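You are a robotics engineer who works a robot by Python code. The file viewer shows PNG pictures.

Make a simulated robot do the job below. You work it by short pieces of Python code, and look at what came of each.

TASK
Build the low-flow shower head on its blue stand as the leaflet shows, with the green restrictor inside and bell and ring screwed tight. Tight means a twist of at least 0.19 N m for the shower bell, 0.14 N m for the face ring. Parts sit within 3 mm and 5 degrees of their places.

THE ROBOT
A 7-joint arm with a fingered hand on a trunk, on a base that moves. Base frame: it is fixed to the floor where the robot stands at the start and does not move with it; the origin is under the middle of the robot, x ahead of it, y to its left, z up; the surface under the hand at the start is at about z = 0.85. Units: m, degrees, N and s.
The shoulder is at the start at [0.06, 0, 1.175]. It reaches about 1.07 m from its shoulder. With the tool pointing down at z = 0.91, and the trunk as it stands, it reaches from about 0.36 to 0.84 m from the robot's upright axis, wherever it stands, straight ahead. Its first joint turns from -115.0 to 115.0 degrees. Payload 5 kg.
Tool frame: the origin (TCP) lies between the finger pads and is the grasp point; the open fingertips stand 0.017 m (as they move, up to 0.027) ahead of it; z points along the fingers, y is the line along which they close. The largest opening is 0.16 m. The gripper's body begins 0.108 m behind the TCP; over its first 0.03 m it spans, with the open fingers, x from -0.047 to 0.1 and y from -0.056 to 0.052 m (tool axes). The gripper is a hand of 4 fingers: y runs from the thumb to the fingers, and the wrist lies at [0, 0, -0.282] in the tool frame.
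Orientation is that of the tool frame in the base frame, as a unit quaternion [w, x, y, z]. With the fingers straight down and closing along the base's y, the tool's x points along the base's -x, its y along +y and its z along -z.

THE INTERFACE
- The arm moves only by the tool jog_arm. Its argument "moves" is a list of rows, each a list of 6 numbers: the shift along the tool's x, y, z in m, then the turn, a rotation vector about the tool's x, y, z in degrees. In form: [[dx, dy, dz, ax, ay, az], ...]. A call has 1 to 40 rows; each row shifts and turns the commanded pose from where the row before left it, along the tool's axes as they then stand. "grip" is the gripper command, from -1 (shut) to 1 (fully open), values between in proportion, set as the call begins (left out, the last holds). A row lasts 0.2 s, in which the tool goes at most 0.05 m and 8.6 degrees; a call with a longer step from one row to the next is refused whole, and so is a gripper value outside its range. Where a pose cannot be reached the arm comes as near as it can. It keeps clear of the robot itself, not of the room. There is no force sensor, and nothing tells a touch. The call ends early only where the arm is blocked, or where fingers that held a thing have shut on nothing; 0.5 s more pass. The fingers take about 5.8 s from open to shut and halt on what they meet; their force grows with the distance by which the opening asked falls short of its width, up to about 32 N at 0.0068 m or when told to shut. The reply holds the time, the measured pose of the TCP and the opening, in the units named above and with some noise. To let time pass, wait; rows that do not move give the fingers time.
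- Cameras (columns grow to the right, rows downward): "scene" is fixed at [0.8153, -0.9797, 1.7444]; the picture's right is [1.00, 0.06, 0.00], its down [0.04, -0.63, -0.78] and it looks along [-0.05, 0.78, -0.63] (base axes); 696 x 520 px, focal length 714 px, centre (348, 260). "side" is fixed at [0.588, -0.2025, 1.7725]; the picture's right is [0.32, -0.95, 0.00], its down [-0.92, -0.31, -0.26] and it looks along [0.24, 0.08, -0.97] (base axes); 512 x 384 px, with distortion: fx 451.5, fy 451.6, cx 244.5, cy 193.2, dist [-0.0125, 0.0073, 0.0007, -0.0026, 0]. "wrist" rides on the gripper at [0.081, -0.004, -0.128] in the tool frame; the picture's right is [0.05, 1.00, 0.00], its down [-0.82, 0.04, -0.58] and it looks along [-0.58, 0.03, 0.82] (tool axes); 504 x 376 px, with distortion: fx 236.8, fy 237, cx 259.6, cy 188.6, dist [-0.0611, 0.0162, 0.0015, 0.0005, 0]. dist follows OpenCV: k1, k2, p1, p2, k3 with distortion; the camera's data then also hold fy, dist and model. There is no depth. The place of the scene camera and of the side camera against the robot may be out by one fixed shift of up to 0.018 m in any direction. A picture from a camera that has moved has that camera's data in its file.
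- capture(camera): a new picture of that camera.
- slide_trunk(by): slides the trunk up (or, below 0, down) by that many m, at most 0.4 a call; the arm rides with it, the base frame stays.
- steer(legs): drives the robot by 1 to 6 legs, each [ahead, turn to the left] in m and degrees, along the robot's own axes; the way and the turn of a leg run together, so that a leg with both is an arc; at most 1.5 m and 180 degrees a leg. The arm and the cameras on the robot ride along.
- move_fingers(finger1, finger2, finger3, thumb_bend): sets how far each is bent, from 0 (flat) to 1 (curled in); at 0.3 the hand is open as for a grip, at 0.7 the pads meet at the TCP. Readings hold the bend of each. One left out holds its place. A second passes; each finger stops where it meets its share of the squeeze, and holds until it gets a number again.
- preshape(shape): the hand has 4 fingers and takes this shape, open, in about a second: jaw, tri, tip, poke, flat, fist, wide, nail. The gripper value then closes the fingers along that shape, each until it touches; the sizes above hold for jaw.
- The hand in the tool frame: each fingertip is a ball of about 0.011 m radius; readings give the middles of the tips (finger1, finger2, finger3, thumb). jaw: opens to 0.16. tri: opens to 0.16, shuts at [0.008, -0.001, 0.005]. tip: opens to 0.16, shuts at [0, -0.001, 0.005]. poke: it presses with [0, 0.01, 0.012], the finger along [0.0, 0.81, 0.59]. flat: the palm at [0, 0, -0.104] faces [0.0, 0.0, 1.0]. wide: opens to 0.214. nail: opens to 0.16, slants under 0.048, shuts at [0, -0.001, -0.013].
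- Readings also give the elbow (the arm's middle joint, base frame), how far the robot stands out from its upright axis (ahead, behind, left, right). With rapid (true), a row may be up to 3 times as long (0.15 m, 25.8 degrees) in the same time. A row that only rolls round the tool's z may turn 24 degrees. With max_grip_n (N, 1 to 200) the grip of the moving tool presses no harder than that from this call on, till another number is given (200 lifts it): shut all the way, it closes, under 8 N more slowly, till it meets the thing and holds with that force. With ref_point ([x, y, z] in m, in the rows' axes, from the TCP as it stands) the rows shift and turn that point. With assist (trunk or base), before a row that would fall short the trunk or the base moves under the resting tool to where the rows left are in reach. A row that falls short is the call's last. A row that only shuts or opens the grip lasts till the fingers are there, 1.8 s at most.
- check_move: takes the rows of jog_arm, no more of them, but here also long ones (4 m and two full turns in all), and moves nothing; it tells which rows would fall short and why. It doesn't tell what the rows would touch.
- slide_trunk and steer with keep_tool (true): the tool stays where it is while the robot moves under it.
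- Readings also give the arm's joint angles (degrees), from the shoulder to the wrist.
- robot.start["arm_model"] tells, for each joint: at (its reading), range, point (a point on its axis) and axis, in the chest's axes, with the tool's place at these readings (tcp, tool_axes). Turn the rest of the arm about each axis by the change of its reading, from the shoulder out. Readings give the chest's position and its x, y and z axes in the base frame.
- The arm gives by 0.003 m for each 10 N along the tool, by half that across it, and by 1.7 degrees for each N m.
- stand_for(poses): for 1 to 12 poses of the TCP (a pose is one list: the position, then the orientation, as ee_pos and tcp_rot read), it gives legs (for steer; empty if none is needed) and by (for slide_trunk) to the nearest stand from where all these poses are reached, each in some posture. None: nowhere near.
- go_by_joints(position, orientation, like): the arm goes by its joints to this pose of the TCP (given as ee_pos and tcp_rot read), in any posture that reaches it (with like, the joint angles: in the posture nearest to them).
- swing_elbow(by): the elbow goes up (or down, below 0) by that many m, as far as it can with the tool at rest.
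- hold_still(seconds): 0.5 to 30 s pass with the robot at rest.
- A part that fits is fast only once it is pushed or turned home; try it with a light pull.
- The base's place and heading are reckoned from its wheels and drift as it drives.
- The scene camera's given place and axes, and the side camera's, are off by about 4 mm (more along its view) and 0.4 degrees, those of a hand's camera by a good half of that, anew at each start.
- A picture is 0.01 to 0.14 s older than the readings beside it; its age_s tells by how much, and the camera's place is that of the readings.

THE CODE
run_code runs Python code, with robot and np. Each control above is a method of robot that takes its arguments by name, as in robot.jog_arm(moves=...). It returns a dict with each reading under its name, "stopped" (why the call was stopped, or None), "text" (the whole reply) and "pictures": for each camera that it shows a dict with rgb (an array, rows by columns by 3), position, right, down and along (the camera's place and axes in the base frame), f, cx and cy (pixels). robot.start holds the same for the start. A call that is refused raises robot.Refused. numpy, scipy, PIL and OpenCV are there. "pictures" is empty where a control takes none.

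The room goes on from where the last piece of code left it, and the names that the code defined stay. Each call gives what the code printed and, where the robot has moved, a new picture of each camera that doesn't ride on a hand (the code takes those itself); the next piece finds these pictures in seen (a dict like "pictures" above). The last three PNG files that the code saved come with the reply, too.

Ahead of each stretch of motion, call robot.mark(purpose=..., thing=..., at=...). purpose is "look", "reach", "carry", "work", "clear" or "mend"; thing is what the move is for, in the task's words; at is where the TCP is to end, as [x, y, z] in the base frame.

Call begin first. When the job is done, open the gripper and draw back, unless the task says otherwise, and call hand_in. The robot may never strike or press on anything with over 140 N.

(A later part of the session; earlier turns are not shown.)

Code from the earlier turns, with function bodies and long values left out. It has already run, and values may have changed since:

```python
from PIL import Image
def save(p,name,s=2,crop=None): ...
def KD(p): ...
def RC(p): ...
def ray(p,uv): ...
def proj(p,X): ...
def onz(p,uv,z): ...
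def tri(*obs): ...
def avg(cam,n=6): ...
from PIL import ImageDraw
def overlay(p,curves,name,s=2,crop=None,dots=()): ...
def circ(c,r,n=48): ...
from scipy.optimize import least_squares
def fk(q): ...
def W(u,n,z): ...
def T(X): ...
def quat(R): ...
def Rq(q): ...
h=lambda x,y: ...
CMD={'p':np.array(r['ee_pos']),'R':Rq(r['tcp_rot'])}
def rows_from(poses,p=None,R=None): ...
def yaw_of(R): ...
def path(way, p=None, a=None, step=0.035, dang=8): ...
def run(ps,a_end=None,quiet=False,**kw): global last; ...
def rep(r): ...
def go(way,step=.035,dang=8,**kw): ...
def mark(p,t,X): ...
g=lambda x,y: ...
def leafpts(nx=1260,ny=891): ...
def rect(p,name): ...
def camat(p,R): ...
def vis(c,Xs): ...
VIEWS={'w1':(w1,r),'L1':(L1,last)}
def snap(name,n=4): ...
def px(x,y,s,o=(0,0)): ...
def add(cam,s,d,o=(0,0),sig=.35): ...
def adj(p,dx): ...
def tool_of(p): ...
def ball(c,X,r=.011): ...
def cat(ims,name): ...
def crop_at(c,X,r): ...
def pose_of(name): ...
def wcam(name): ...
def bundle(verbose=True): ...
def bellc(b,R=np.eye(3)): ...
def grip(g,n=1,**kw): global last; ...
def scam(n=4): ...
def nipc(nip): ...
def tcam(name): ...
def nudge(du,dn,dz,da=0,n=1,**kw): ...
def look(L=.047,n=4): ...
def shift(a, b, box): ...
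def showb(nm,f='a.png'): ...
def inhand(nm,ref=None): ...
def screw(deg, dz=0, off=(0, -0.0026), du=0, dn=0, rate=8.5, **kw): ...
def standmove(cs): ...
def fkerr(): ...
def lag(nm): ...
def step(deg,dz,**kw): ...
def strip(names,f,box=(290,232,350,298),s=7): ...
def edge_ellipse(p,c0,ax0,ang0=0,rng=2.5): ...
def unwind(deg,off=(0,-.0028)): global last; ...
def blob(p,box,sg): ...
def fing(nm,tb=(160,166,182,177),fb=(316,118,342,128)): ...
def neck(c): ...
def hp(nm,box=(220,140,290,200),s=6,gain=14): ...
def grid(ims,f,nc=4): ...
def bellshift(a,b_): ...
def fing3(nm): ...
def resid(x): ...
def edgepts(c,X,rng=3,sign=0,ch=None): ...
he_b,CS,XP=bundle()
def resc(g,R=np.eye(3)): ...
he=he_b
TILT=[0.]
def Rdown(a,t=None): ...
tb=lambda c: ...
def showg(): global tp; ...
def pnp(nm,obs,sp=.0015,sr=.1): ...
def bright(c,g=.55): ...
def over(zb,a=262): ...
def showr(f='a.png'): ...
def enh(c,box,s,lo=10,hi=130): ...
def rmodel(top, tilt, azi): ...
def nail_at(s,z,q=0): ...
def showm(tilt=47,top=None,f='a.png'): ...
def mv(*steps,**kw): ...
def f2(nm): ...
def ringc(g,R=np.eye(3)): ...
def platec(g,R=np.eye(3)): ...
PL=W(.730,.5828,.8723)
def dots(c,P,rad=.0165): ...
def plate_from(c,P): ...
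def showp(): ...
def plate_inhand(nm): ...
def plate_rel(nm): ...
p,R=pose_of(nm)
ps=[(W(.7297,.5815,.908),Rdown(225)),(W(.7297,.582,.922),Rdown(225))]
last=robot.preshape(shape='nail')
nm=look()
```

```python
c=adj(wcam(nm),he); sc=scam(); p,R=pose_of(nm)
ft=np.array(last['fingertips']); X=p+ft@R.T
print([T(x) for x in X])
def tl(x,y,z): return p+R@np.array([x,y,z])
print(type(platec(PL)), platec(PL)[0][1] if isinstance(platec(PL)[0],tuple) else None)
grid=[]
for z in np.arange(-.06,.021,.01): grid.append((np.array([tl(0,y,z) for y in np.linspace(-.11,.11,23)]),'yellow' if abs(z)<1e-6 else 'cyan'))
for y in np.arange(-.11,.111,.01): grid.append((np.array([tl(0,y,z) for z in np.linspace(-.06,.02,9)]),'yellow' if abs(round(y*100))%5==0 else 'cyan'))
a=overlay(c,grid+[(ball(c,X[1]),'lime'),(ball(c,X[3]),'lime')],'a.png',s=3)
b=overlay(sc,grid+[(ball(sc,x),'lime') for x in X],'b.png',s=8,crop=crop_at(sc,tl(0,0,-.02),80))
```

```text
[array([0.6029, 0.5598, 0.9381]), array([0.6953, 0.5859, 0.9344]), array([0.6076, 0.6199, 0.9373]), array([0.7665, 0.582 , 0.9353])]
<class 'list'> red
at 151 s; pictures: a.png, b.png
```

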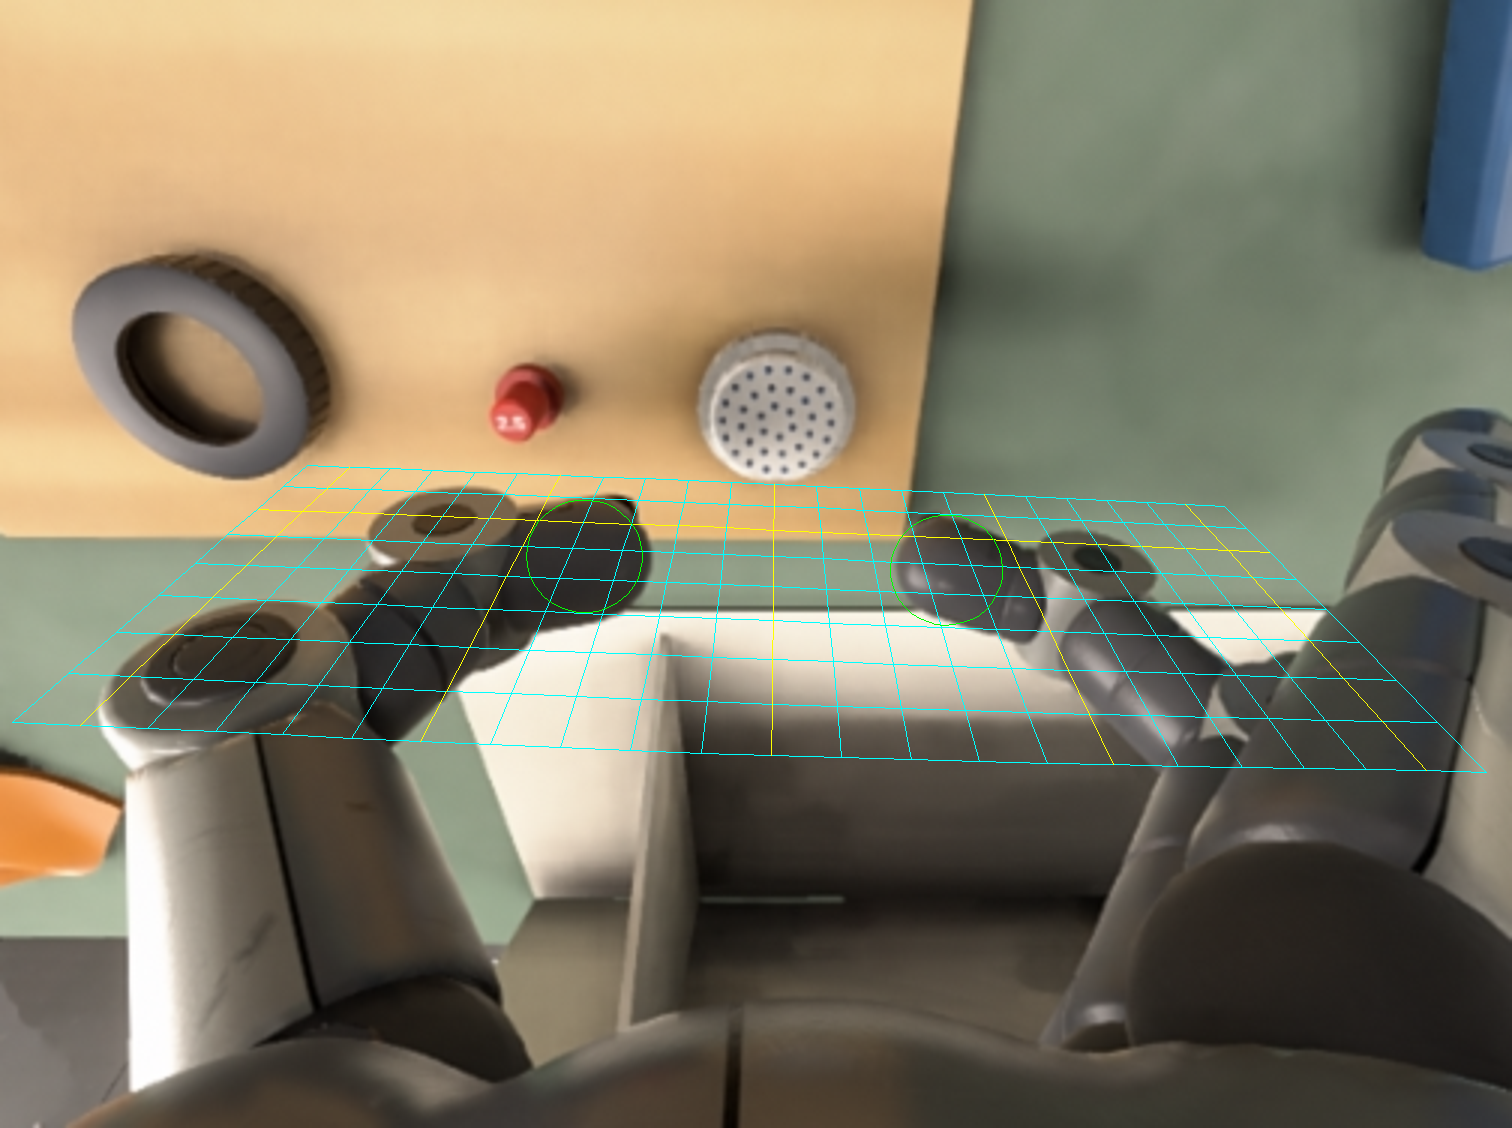

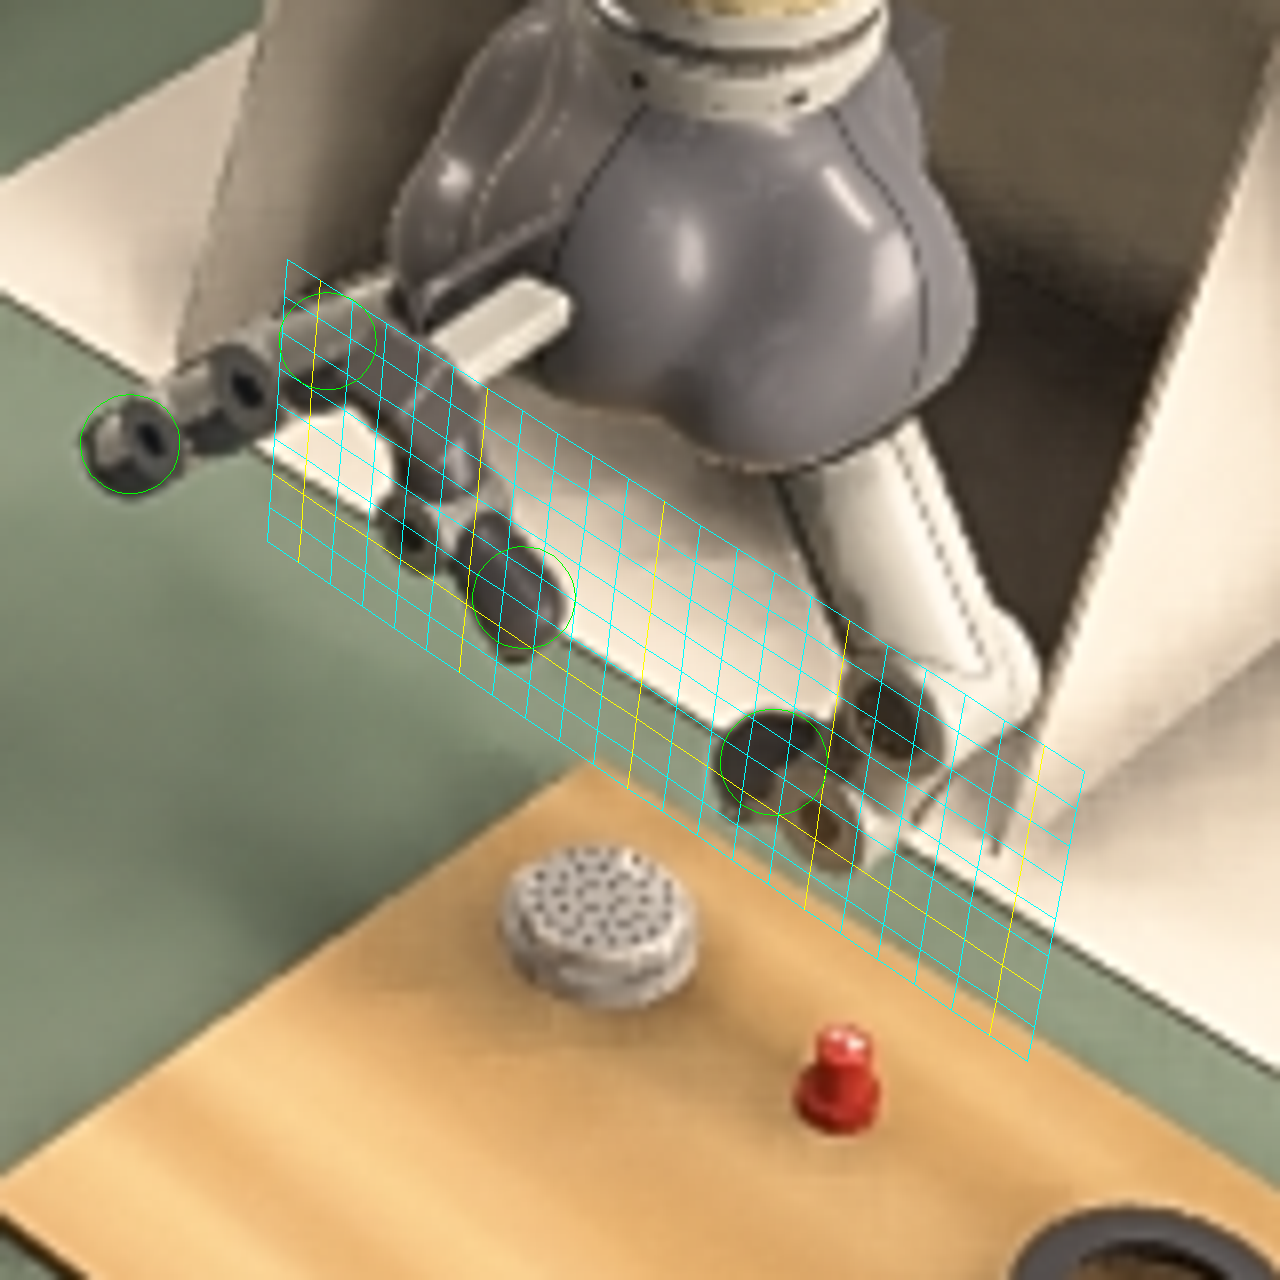

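```python
cr=crop_at(sc,tl(0,0,-.02),80); print(cr)
def tri2(pw,ps_):
    f=lambda x: np.r_[np.ravel(proj(c,tl(*x)))-pw, np.ravel(proj(sc,tl(*x)))-ps_]
    r=least_squares(f,[0,0,0.],x_scale=1e-3); return np.round(r.x*1e3,1), np.round(r.fun,1)
for n_,w_,s_ in [('thumb knuckle',(443,522),(818,820)),('finger knuckle',(1097,558),(405,530)),('thumb nail',(628,502),(738,815)),('finger nail',(930,517),(515,655)),('thumb k2',(215,660),(885,715))]:
    print(n_,tri2(np.array(w_)/3-.5,np.array(s_)/8+np.array(cr[:2])-.5))
a=overlay(c,[],'a.png',s=10,crop=(110,140,240,230))
b=overlay(c,[],'b.png',s=10,crop=(280,140,400,230))
```

```text
(373, 202, 533, 362)
thumb knuckle (array([ 12.1, -59.2, -20.6]), array([ 0.1, -0.3,  0.6, -0.6]))
finger knuckle (array([ 10.9,  58.4, -21.6]), array([ 0.2, -0.1,  0.8,  0.1]))
thumb nail (array([  2.8, -31.4,   4.4]), array([-0. ,  0. , -0.1,  0.1]))
finger nail (array([ 4.3, 32.5,  1. ]), array([-0.1,  0.1, -0.4,  0.1]))
thumb k2 (array([ 15.3, -73.1, -60.9]), array([ 0. , -0.2,  0.5, -0.8]))
at 151 s; pictures: a.png, b.png
```

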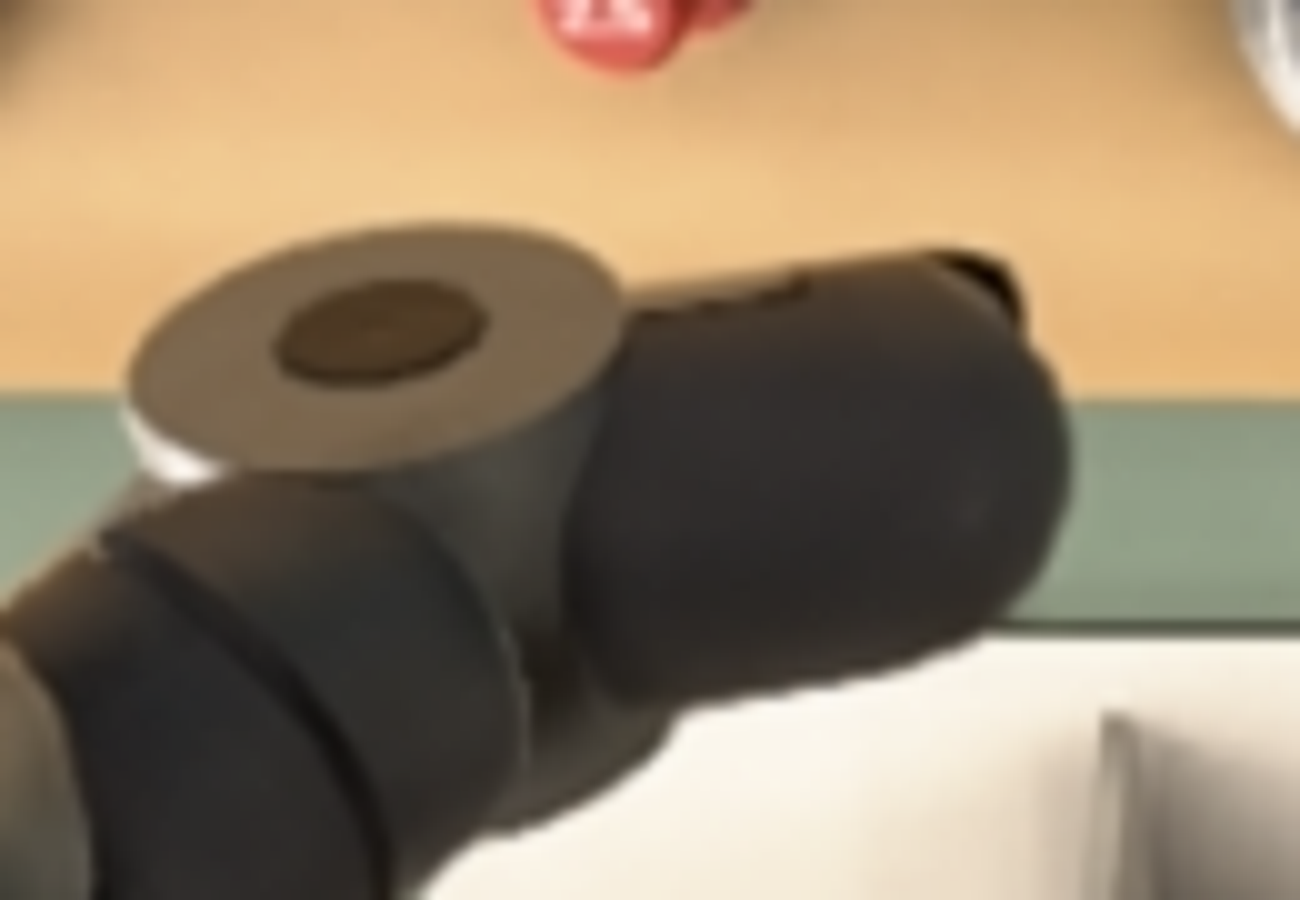

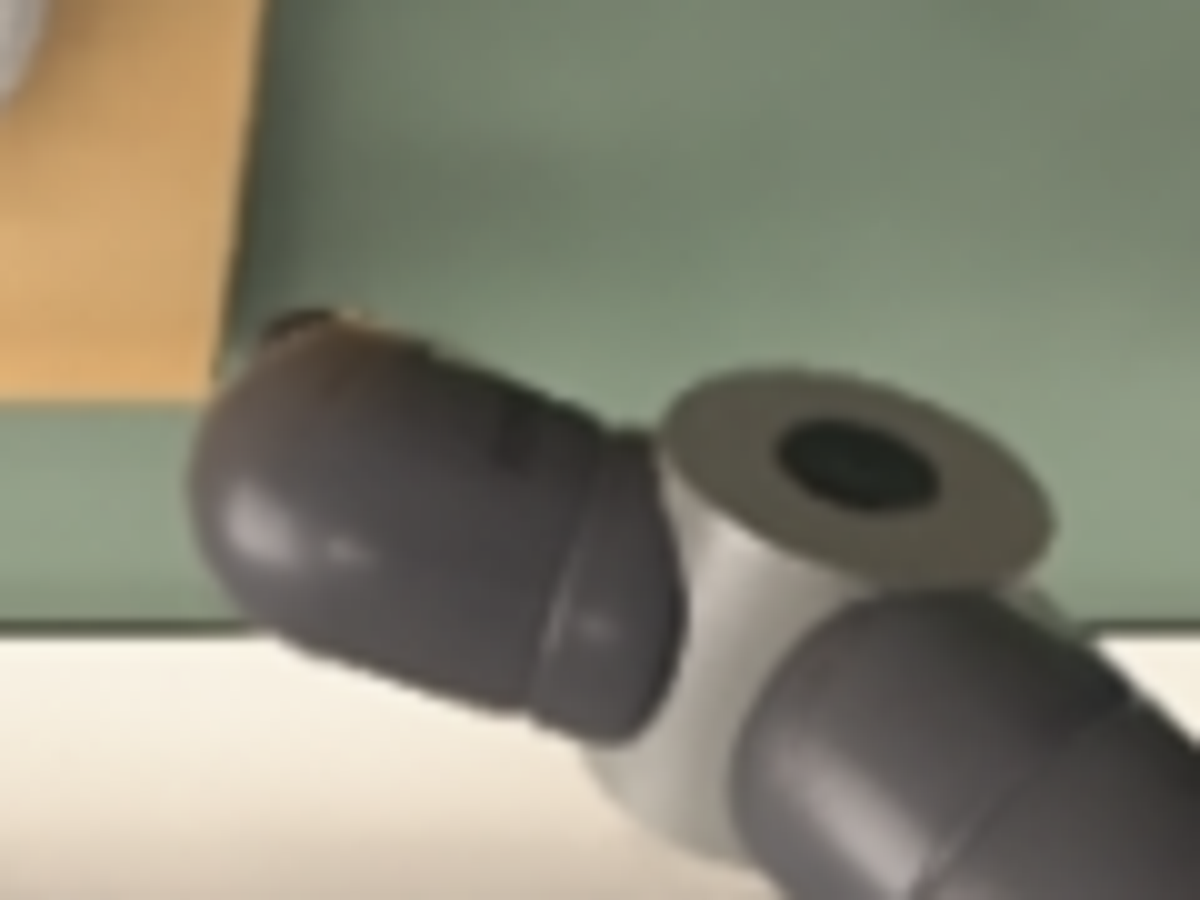

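```python
sd=CS['sd']
for q in [(170,181),(208,214),(165,260),(127,227)]:
    print(T(onz(sd,q,0.872)))
for q in [(215,137),(250,198)]:
    print('board',T(onz(sd,q,0.857)))
PL=plate_rel(nm)
Rr=Rdown(255); P0=np.r_[PL[:2],.864]
for n_,v in [('f1',(.03,.135,-.014)),('f3',(-.03,.135,-.014)),('tk+',(.013,-.071,-.02)),('tk-',(-.013,-.071,-.02)),('tk2',(-.016,-.09,-.06))]:
    print(n_,T(P0+Rr@np.array(v)))
print(Rr.T@(W(.797,.578,.878)-P0))
print(T(onz(c,(512/3,420/3),.878)))
```

```text
[0.5584 0.535  0.872 ]
[0.5954 0.4364 0.872 ]
[0.4789 0.3947 0.872 ]
[0.4408 0.49   0.872 ]
board [0.6859 0.582  0.857 ]
board [0.6875 0.4284 0.857 ]
plate [0.729  0.5814 0.8723] 36 0.9976 in tool by reading [ 2.5542  0.3162 50.4722] by scale [ 2.7427  0.3077 50.0399]
f1 [0.6231 0.4924 0.878 ]
f3 [0.5954 0.5456 0.878 ]
tk+ [0.798  0.6026 0.884 ]
tk- [0.786  0.6257 0.884 ]
tk2 [0.8015 0.6371 0.924 ]
[ 0.0344 -0.0587 -0.014 ]
[0.7976 0.5785 0.878 ]
at 151 s; pictures: none, as the robot has not moved
```

```python
mark('mend','spray plate',np.r_[PL[:2],.864])
P1=np.r_[PL[:2],.881]-Rdown(255)@np.array([0,-.0003,0])
go([(np.r_[P1[:2],.896],255,.008),(P1,255,.01)])
nm=look(); plate_rel(nm)
c=adj(wcam(nm),he); sc=scam(); p,R=pose_of(nm)
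cat([overlay(c,platec(PL),'a.png',s=4,crop=(130,90,390,260)),overlay(sc,[],'a.png',s=7,crop=crop_at(sc,PL,48))],'a.png')
```

```text
t 152.3 T [0.7295 0.5825 0.8823] err mm [0.8 1.3 1.3] rot err [-0.16  0.02  0.21] w 0.0496 bend [0.01, 0.61, 0.02, 0.46] q [12.7, 37.3, 1.4, 106.8, -12.1, 41.7, -135.7]
v85 tcp [0.7296 0.582  0.8815] err [0.8 0.8 0.5] [-0.12  0.05  0.16] mouth-nip [215.6 117.4 -82.4] [[0.03, 0.1256, -0.0148], [-0.0004, 0.0345, -0.0115], [-0.0296, 0.1233, -0.0135], [0.0001, -0.0368, -0.0127]]
plate [0.7285 0.581  0.8723] 36 0.9982 in tool by reading [0.3612 1.3996 9.2473] by scale [0.5011 1.3916 9.0079]
at 152 s; pictures: scene, side, a.png
```

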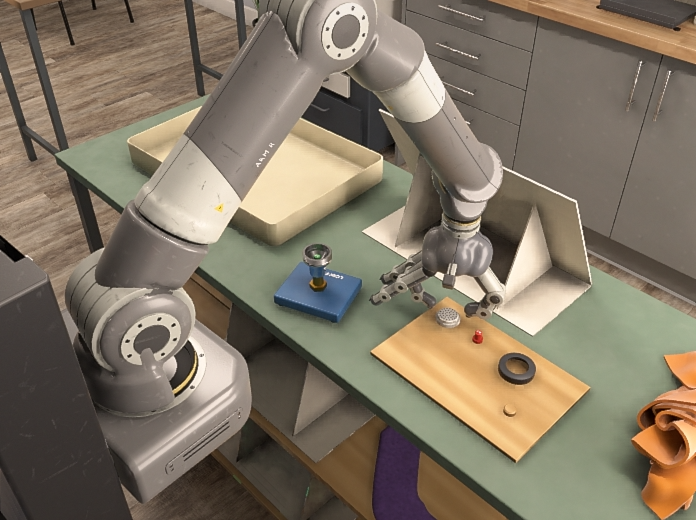

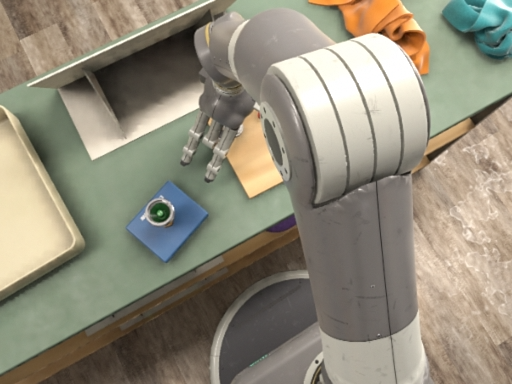

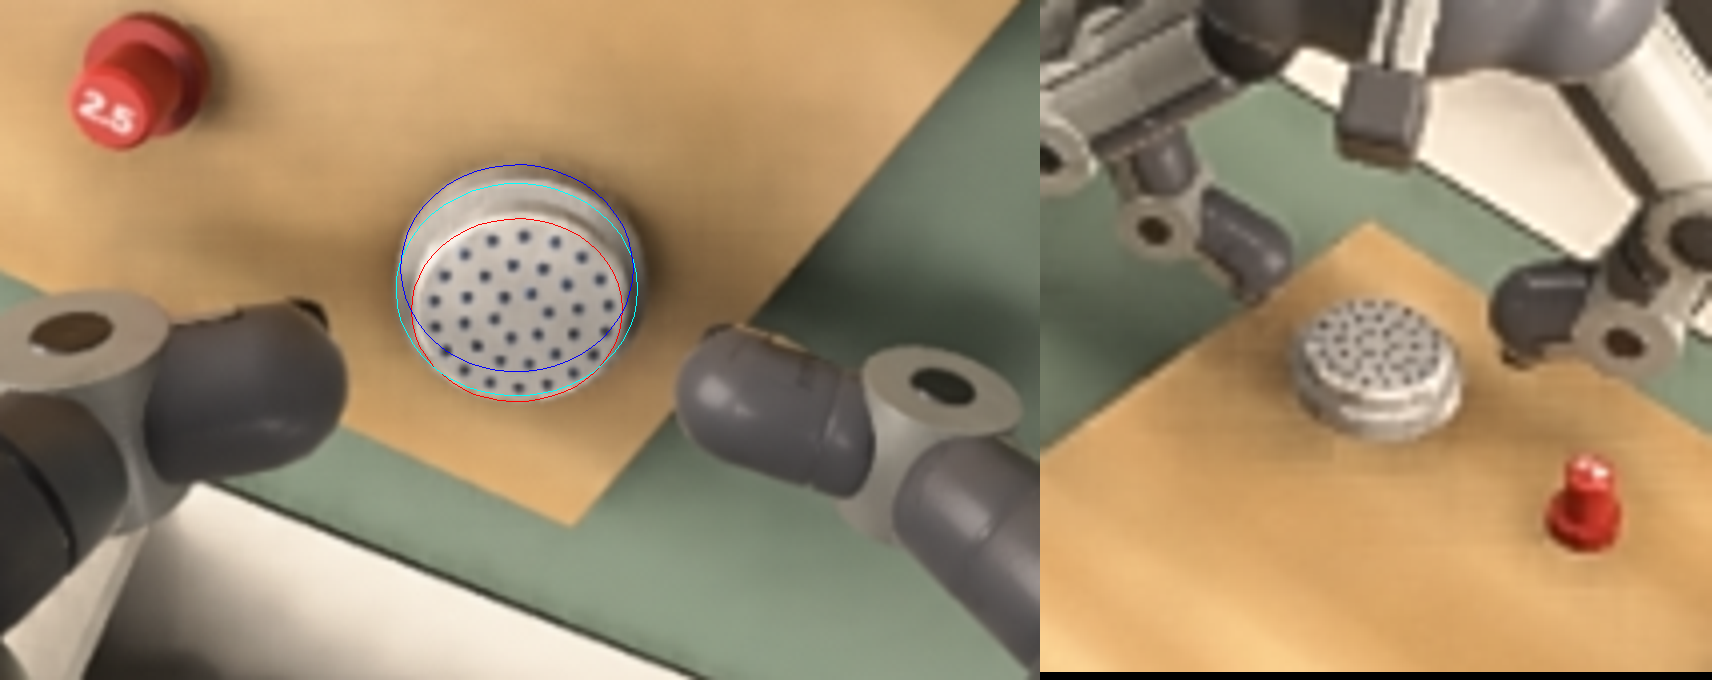

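```python
cr=crop_at(sc,PL,48)
for n_,w_,s_ in [('thumb nail',(628,502),(470,360)),('finger nail',(930,517),(208,298)),('tk',(443,522),(585,342)),('fk',(1097,558),(113,230))]:
    print(n_,tri2(np.array(w_)/3-.5,np.array(s_)/7+np.array(cr[:2])-.5))
grid=[]
for z in np.arange(-.02,.011,.005): grid.append((np.array([tl(0,y,z) for y in np.linspace(-.05,.05,23)]),'yellow' if abs(z)<1e-6 else 'cyan'))
for y in np.arange(-.05,.051,.01): grid.append((np.array([tl(0,y,z) for z in np.linspace(-.02,.01,9)]),'yellow' if abs(round(y*100))%5==0 else 'cyan'))
b=overlay(sc,grid,'b.png',s=16,crop=crop_at(sc,tl(0,0,0),36))
```

```text
thumb nail (array([  3.8, -31.1,   2.6]), array([-0.1,  0.1, -0.4,  0.2]))
finger nail (array([ 3.7, 33.1,  2.1]), array([0.4, 0.2, 0.9, 0.6]))
tk (array([ 11.9, -59.4, -20.4]), array([ 0.1, -0.1,  0.2, -0.3]))
fk (array([  9.9,  59.1, -20.2]), array([-0. , -0. , -0. , -0.1]))
at 152 s; pictures: b.png
```

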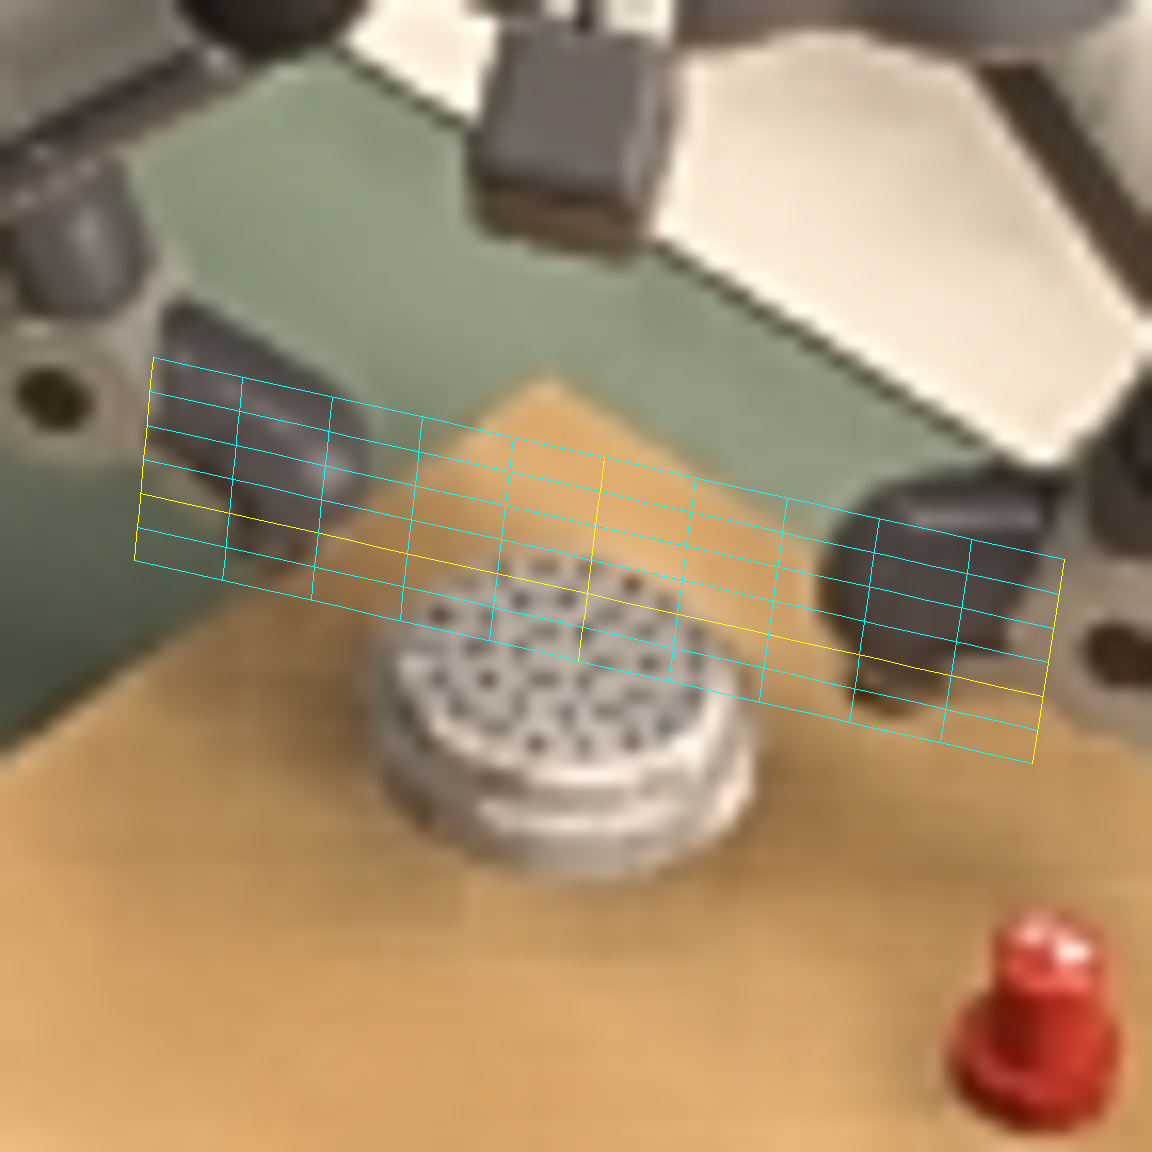

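```python
d=Rdown(255)@np.array([.0005,.0012,0]); dT=T(d)-T(np.zeros(3)); print(dT)
nudge(dT[0]*1e3,dT[1]*1e3,-19.3,n=3)
nm=look(); PL=plate_rel(nm)
def shw(X=None):
    global c,sc,p,R
    c=adj(wcam(nm),he); sc=scam(); p,R=pose_of(nm)
    cat([overlay(c,[] if X is None else X,'a.png',s=4,crop=(130,90,390,270)),overlay(sc,[],'a.png',s=8,crop=crop_at(sc,p,45))],'a.png')
shw(platec(PL))
```

```text
[-0.0008 -0.001   0.    ]
t 153.4 T [0.7282 0.5811 0.8621] err mm [0.3 0.9 0.4] rot err [-0.16  0.02  0.21] w 0.0496 bend [0.01, 0.61, 0.02, 0.46] q [12.6, 39.5, 1.5, 106.8, -11.7, 39.2, -134.6]
v86 tcp [0.7286 0.582  0.8617] err [0.7 1.8 0. ] [-0.12  0.03  0.14] mouth-nip [ 214.6  117.4 -102.2] [[0.03, 0.1256, -0.0148], [-0.0004, 0.0345, -0.0115], [-0.0296, 0.1233, -0.0135], [0.0001, -0.0368, -0.0127]]
plate [0.7291 0.5815 0.8723] 36 1.0004 in tool by reading [  0.6736  -0.1718 -10.5728] by scale [  0.6401  -0.1706 -10.5236]
at 153 s; pictures: scene, side, a.png
```

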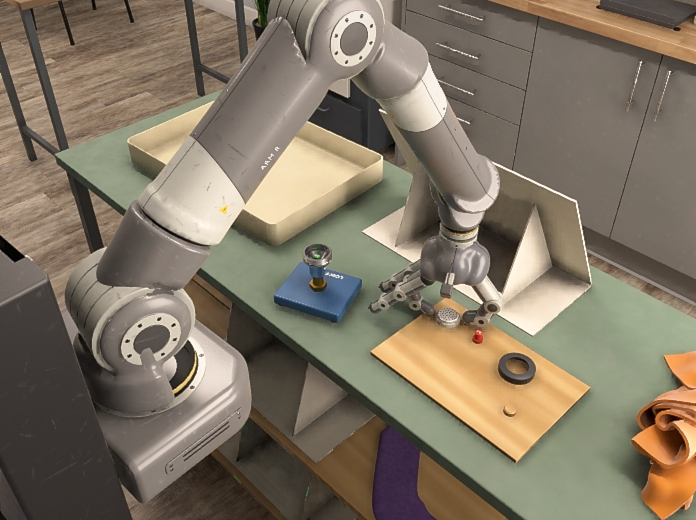

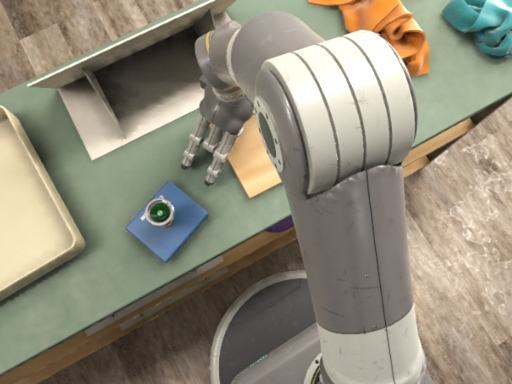

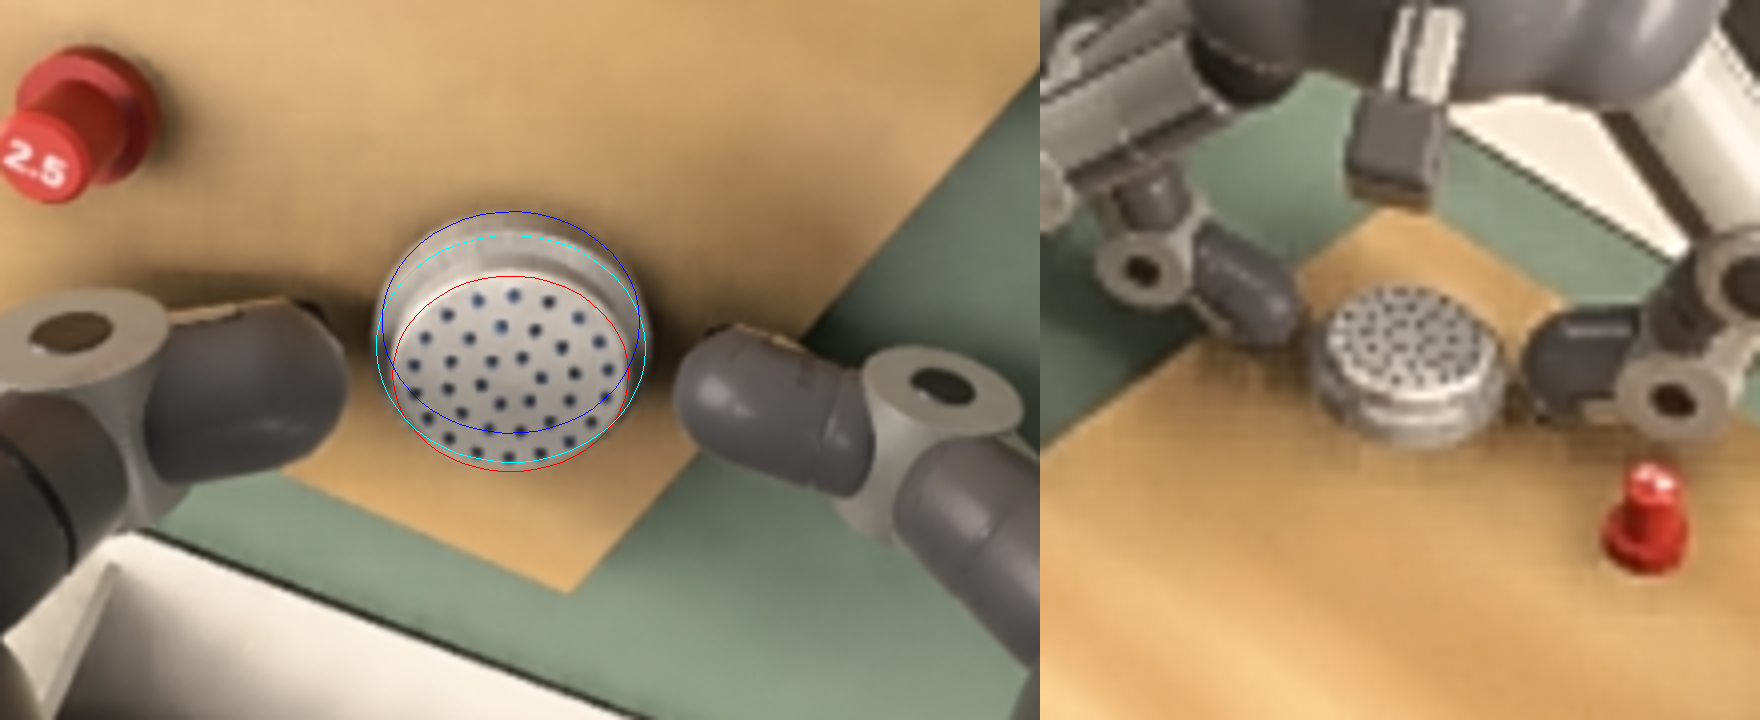

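```python
nudge(0.2,-0.4,-1.6,n=1)
grip(-1,2,max_grip_n=7)
nm=look(); PL=plate_rel(nm)
shw(platec(PL))
```

```text
t 154.1 T [0.7272 0.582  0.8606] err mm [-0.9  2.2  0.5] rot err [-0.16  0.02  0.21] w 0.0496 bend [0.01, 0.61, 0.02, 0.46] q [12.6, 39.5, 1.6, 106.9, -11.7, 39.0, -134.5]
t 155.6 T [0.7287 0.582  0.8614] err mm [0.6 2.2 1.3] rot err [-0.18 -0.14  0.21] w 0.0342 bend [0.13, 0.67, 0.11, 0.5] q [12.6, 39.4, 1.6, 106.9, -11.7, 39.1, -134.5]
None [[0.0298, 0.1121, -0.0051], [-0.0004, 0.0274, -0.0123], [-0.03, 0.1129, -0.0046], [0.0001, -0.0308, -0.0138]]
v87 tcp [0.7284 0.5822 0.8612] err [0.3 2.4 1.1] [-0.17 -0.09  0.15] mouth-nip [ 214.3  117.8 -102.7] [[0.0298, 0.1121, -0.0051], [-0.0004, 0.0274, -0.0123], [-0.03, 0.1129, -0.0046], [0.0001, -0.0308, -0.0138]]
plate [0.7299 0.5817 0.8723] 36 1.003 in tool by reading [  1.1038  -1.0425 -11.0691] by scale [  0.8653  -1.0361 -10.7185]
at 156 s; pictures: scene, side, a.png
```

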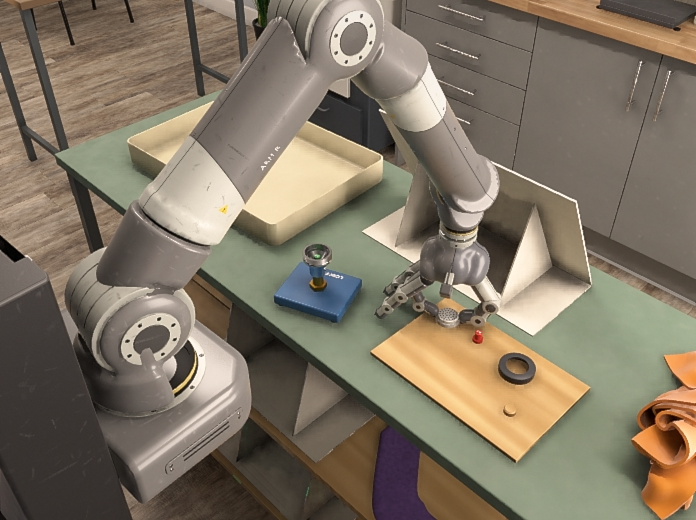

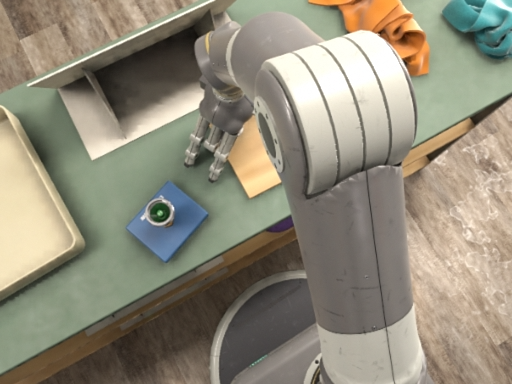

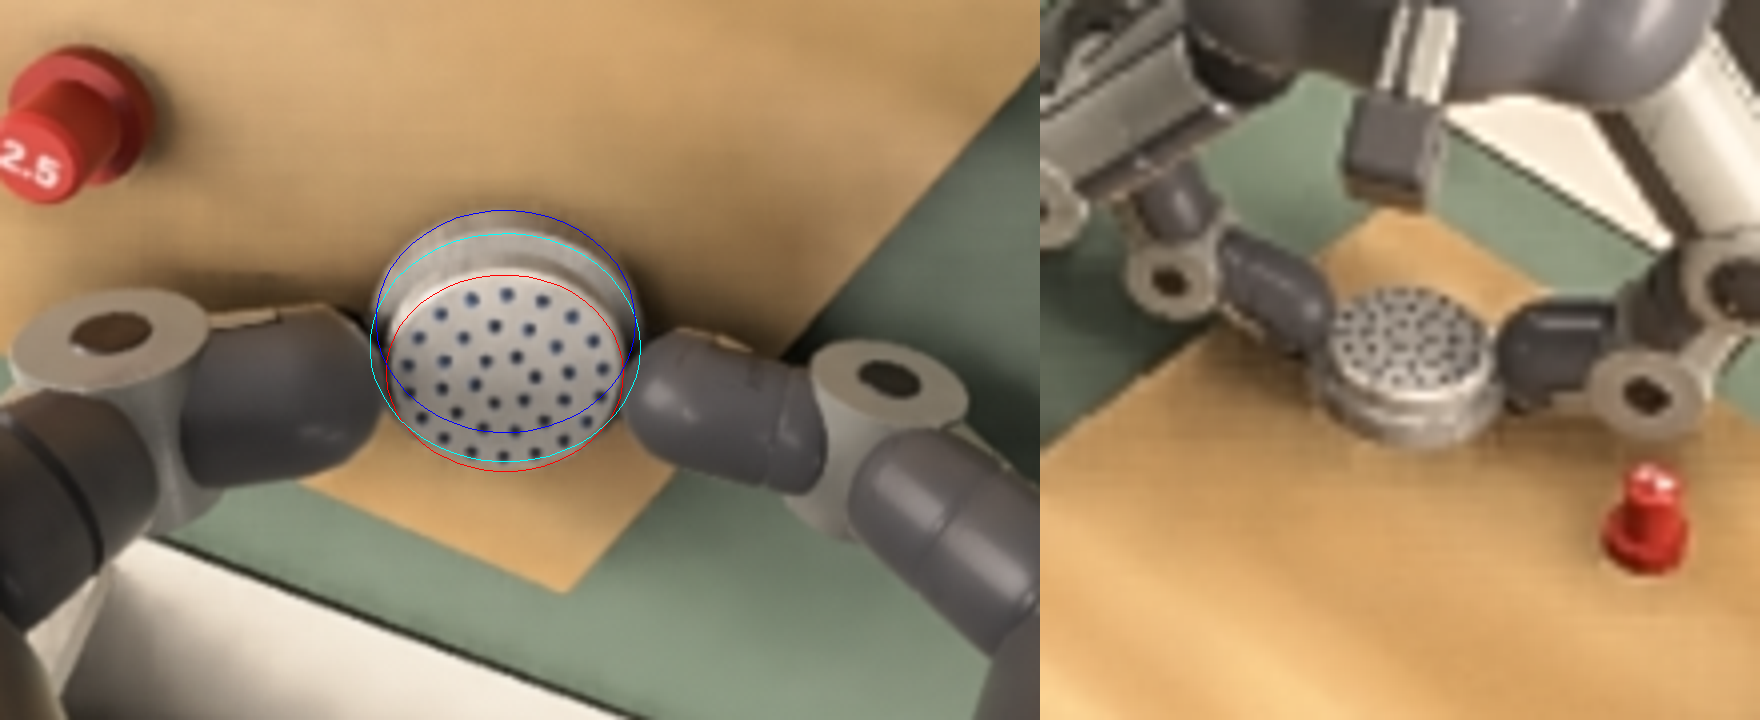

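```python
nm87=nm; PL87=PL.copy()
mark('carry','spray plate',W(.5171,.4659,.957))
nudge(0,0,12,n=5)
print(last['stopped'])
nm=look()
shw()
```

```text
t 157.0 T [0.7288 0.5815 0.8724] err mm [0.6 1.7 0.3] rot err [-0.16  0.02  0.21] w 0.0338 bend [0.24, 0.67, 0.24, 0.5] q [12.8, 38.2, 1.7, 107.1, -12.1, 40.3, -134.9]
None
v88 tcp [0.7287 0.5815 0.8723] err [0.6 1.6 0.2] [-0.12 -0.05  0.16] mouth-nip [214.7 117.  -91.6] [[0.0294, 0.0977, 0.0045], [-0.0004, 0.0274, -0.0123], [-0.0297, 0.0973, 0.0044], [0.0001, -0.0308, -0.0138]]
at 157 s; pictures: scene, side, a.png
```

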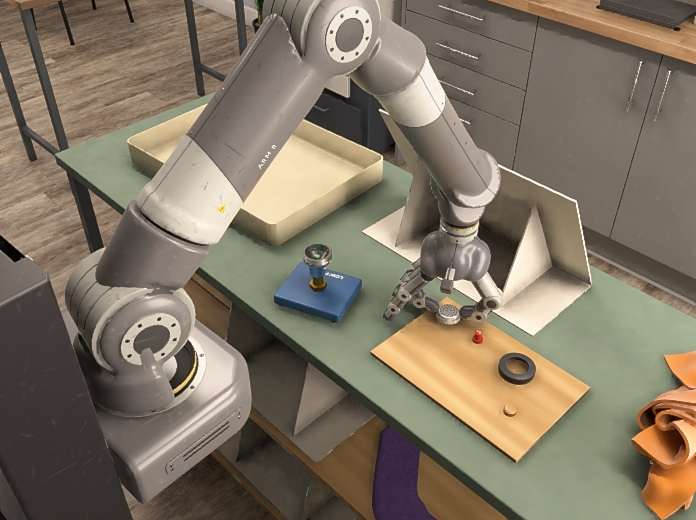

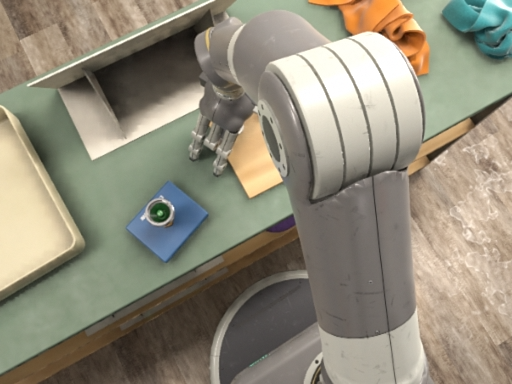

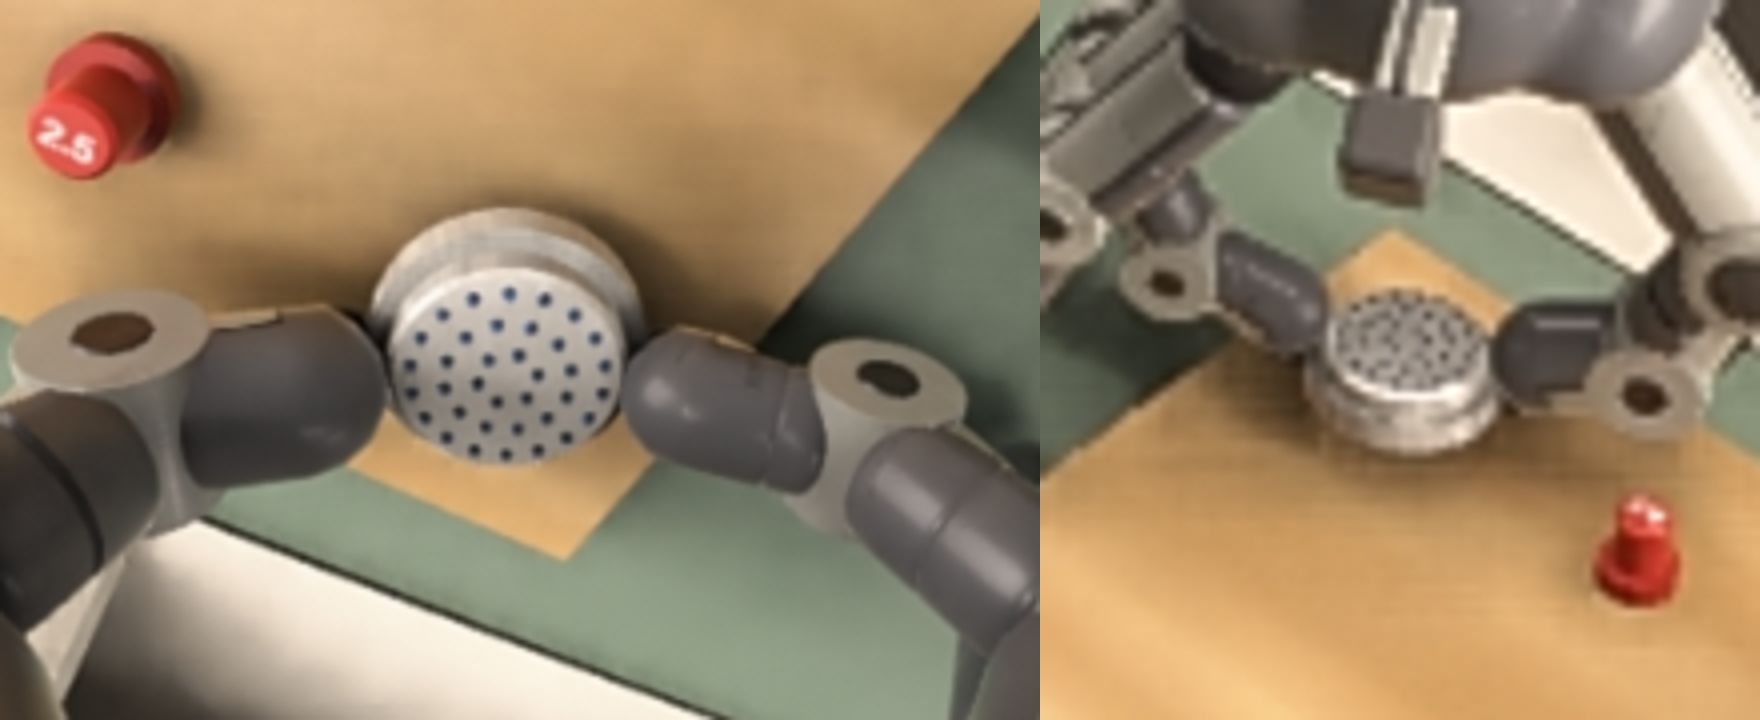

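```python
print(type(VIEWS['v88']), [type(x) for x in VIEWS['v88']] if isinstance(VIEWS['v88'],(list,tuple)) else VIEWS['v88'].keys())
ims=[]
for k in range(46,70):
    n_='v%d'%k
    if n_ in VIEWS:
        im=Image.fromarray(np.clip(wcam(n_)['rgb'],0,255).astype(np.uint8)).resize((336,250)); ImageDraw.Draw(im).text((5,5),n_,fill='red'); ims.append(im)
S=Image.new('RGB',(336*6,250*4))
for i,im in enumerate(ims): S.paste(im,(336*(i%6),250*(i//6)))
S.save('a.png')
```

```text
<class 'tuple'> [<class 'dict'>, <class 'dict'>]
at 157 s; pictures: none, as the robot has not moved
```

```python
print(VIEWS['v88'][0].keys(),VIEWS['v88'][1].keys())
for k in range(40,75):
    n_='v%d'%k
    if n_ in VIEWS:
        for d_ in VIEWS[n_]:
            if 'bend' in d_: print(n_,d_.get('t'),d_.get('shape'),d_['bend'],d_.get('width'))
S.resize((1512,750)).save('a.png')
```

```text
dict_keys(['position', 'right', 'down', 'along', 'f', 'cx', 'cy', 'fy', 'dist', 'model', 'age_s', 'rgb', 'sd_pos']) dict_keys(['stopped', 'text', 't', 'ee_pos', 'tcp_rot', 'width', 'shape', 'bend', 'fingertips', 'joint angles', 'elbow', "joints allow a turn about the tool's z of", 'trunk travel left (down, up)', 'robot x, y, heading', 'stands out', 'chest position', 'chest axes', 'pictures'])
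v40 88.7 jaw [0.53, 0.53, 0.53, 0.53] 0.0686
v41 92.1 jaw [0.53, 0.53, 0.53, 0.53] 0.0683
v42 93.5 jaw [0.62, 0.59, 0.63, 0.57] 0.0427
v43 95.0 jaw [0.69, 0.6, 0.69, 0.57] 0.0361
v44 96.5 jaw [0.69, 0.6, 0.69, 0.57] 0.0349
v45 98.2 jaw [0.69, 0.59, 0.68, 0.57] 0.0351
v46 98.9 jaw [0.69, 0.59, 0.69, 0.57] 0.0349
v47 100.0 jaw [0.7, 0.59, 0.68, 0.58] 0.0338
v48 100.9 tip [0.11, 0.31, 0.04, 0.31] 0.1594
v49 104.6 tip [0.02, 0.61, 0.02, 0.61] 0.037
v50 105.7 tip [0.02, 0.61, 0.02, 0.6] 0.0372
v51 106.4 tip [0.02, 0.64, 0.02, 0.62] 0.0275
v52 107.6 tip [0.01, 0.64, 0.03, 0.65] 0.0211
v53 109.5 tip [0.1, 0.68, 0.11, 0.69] 0.0057
v54 110.8 tip [0.22, 0.68, 0.22, 0.69] 0.0056
v55 114.6 tip [0.22, 0.68, 0.22, 0.69] 0.0056
v56 115.5 tip [0.22, 0.68, 0.22, 0.69] 0.0056
v57 116.1 tip [0.22, 0.68, 0.22, 0.69] 0.0056
v58 117.1 tip [0.15, 0.68, 0.15, 0.69] 0.004
v59 118.9 tip [0.02, 0.62, 0.03, 0.62] 0.0317
v60 120.4 tip [0.02, 0.62, 0.03, 0.62] 0.0317
v61 121.5 tip [0.02, 0.62, 0.03, 0.62] 0.0317
v62 122.9 tip [0.02, 0.62, 0.03, 0.62] 0.0318
v63 123.9 tip [0.02, 0.62, 0.03, 0.62] 0.0316
v64 124.6 tip [0.02, 0.63, 0.03, 0.62] 0.032
v65 126.2 tip [0.02, 0.62, 0.03, 0.62] 0.032
v66 128.0 tip [0.02, 0.62, 0.03, 0.62] 0.0322
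v67 129.3 tip [0.02, 0.62, 0.03, 0.62] 0.0315
v68 130.6 tip [0.02, 0.63, 0.03, 0.62] 0.0328
v69 131.9 tip [0.02, 0.56, 0.03, 0.56] 0.0543
v70 134.6 tip [0.02, 0.56, 0.03, 0.56] 0.0539
v71 135.9 tip [0.02, 0.56, 0.03, 0.56] 0.0539
v72 138.3 tip [0.2, 0.63, 0.11, 0.62] 0.0308
v73 139.4 tip [0.03, 0.67, 0.02, 0.65] 0.0159
v74 140.7 tip [0.02, 0.57, 0.01, 0.57] 0.0508
at 157 s; pictures: a.png
```

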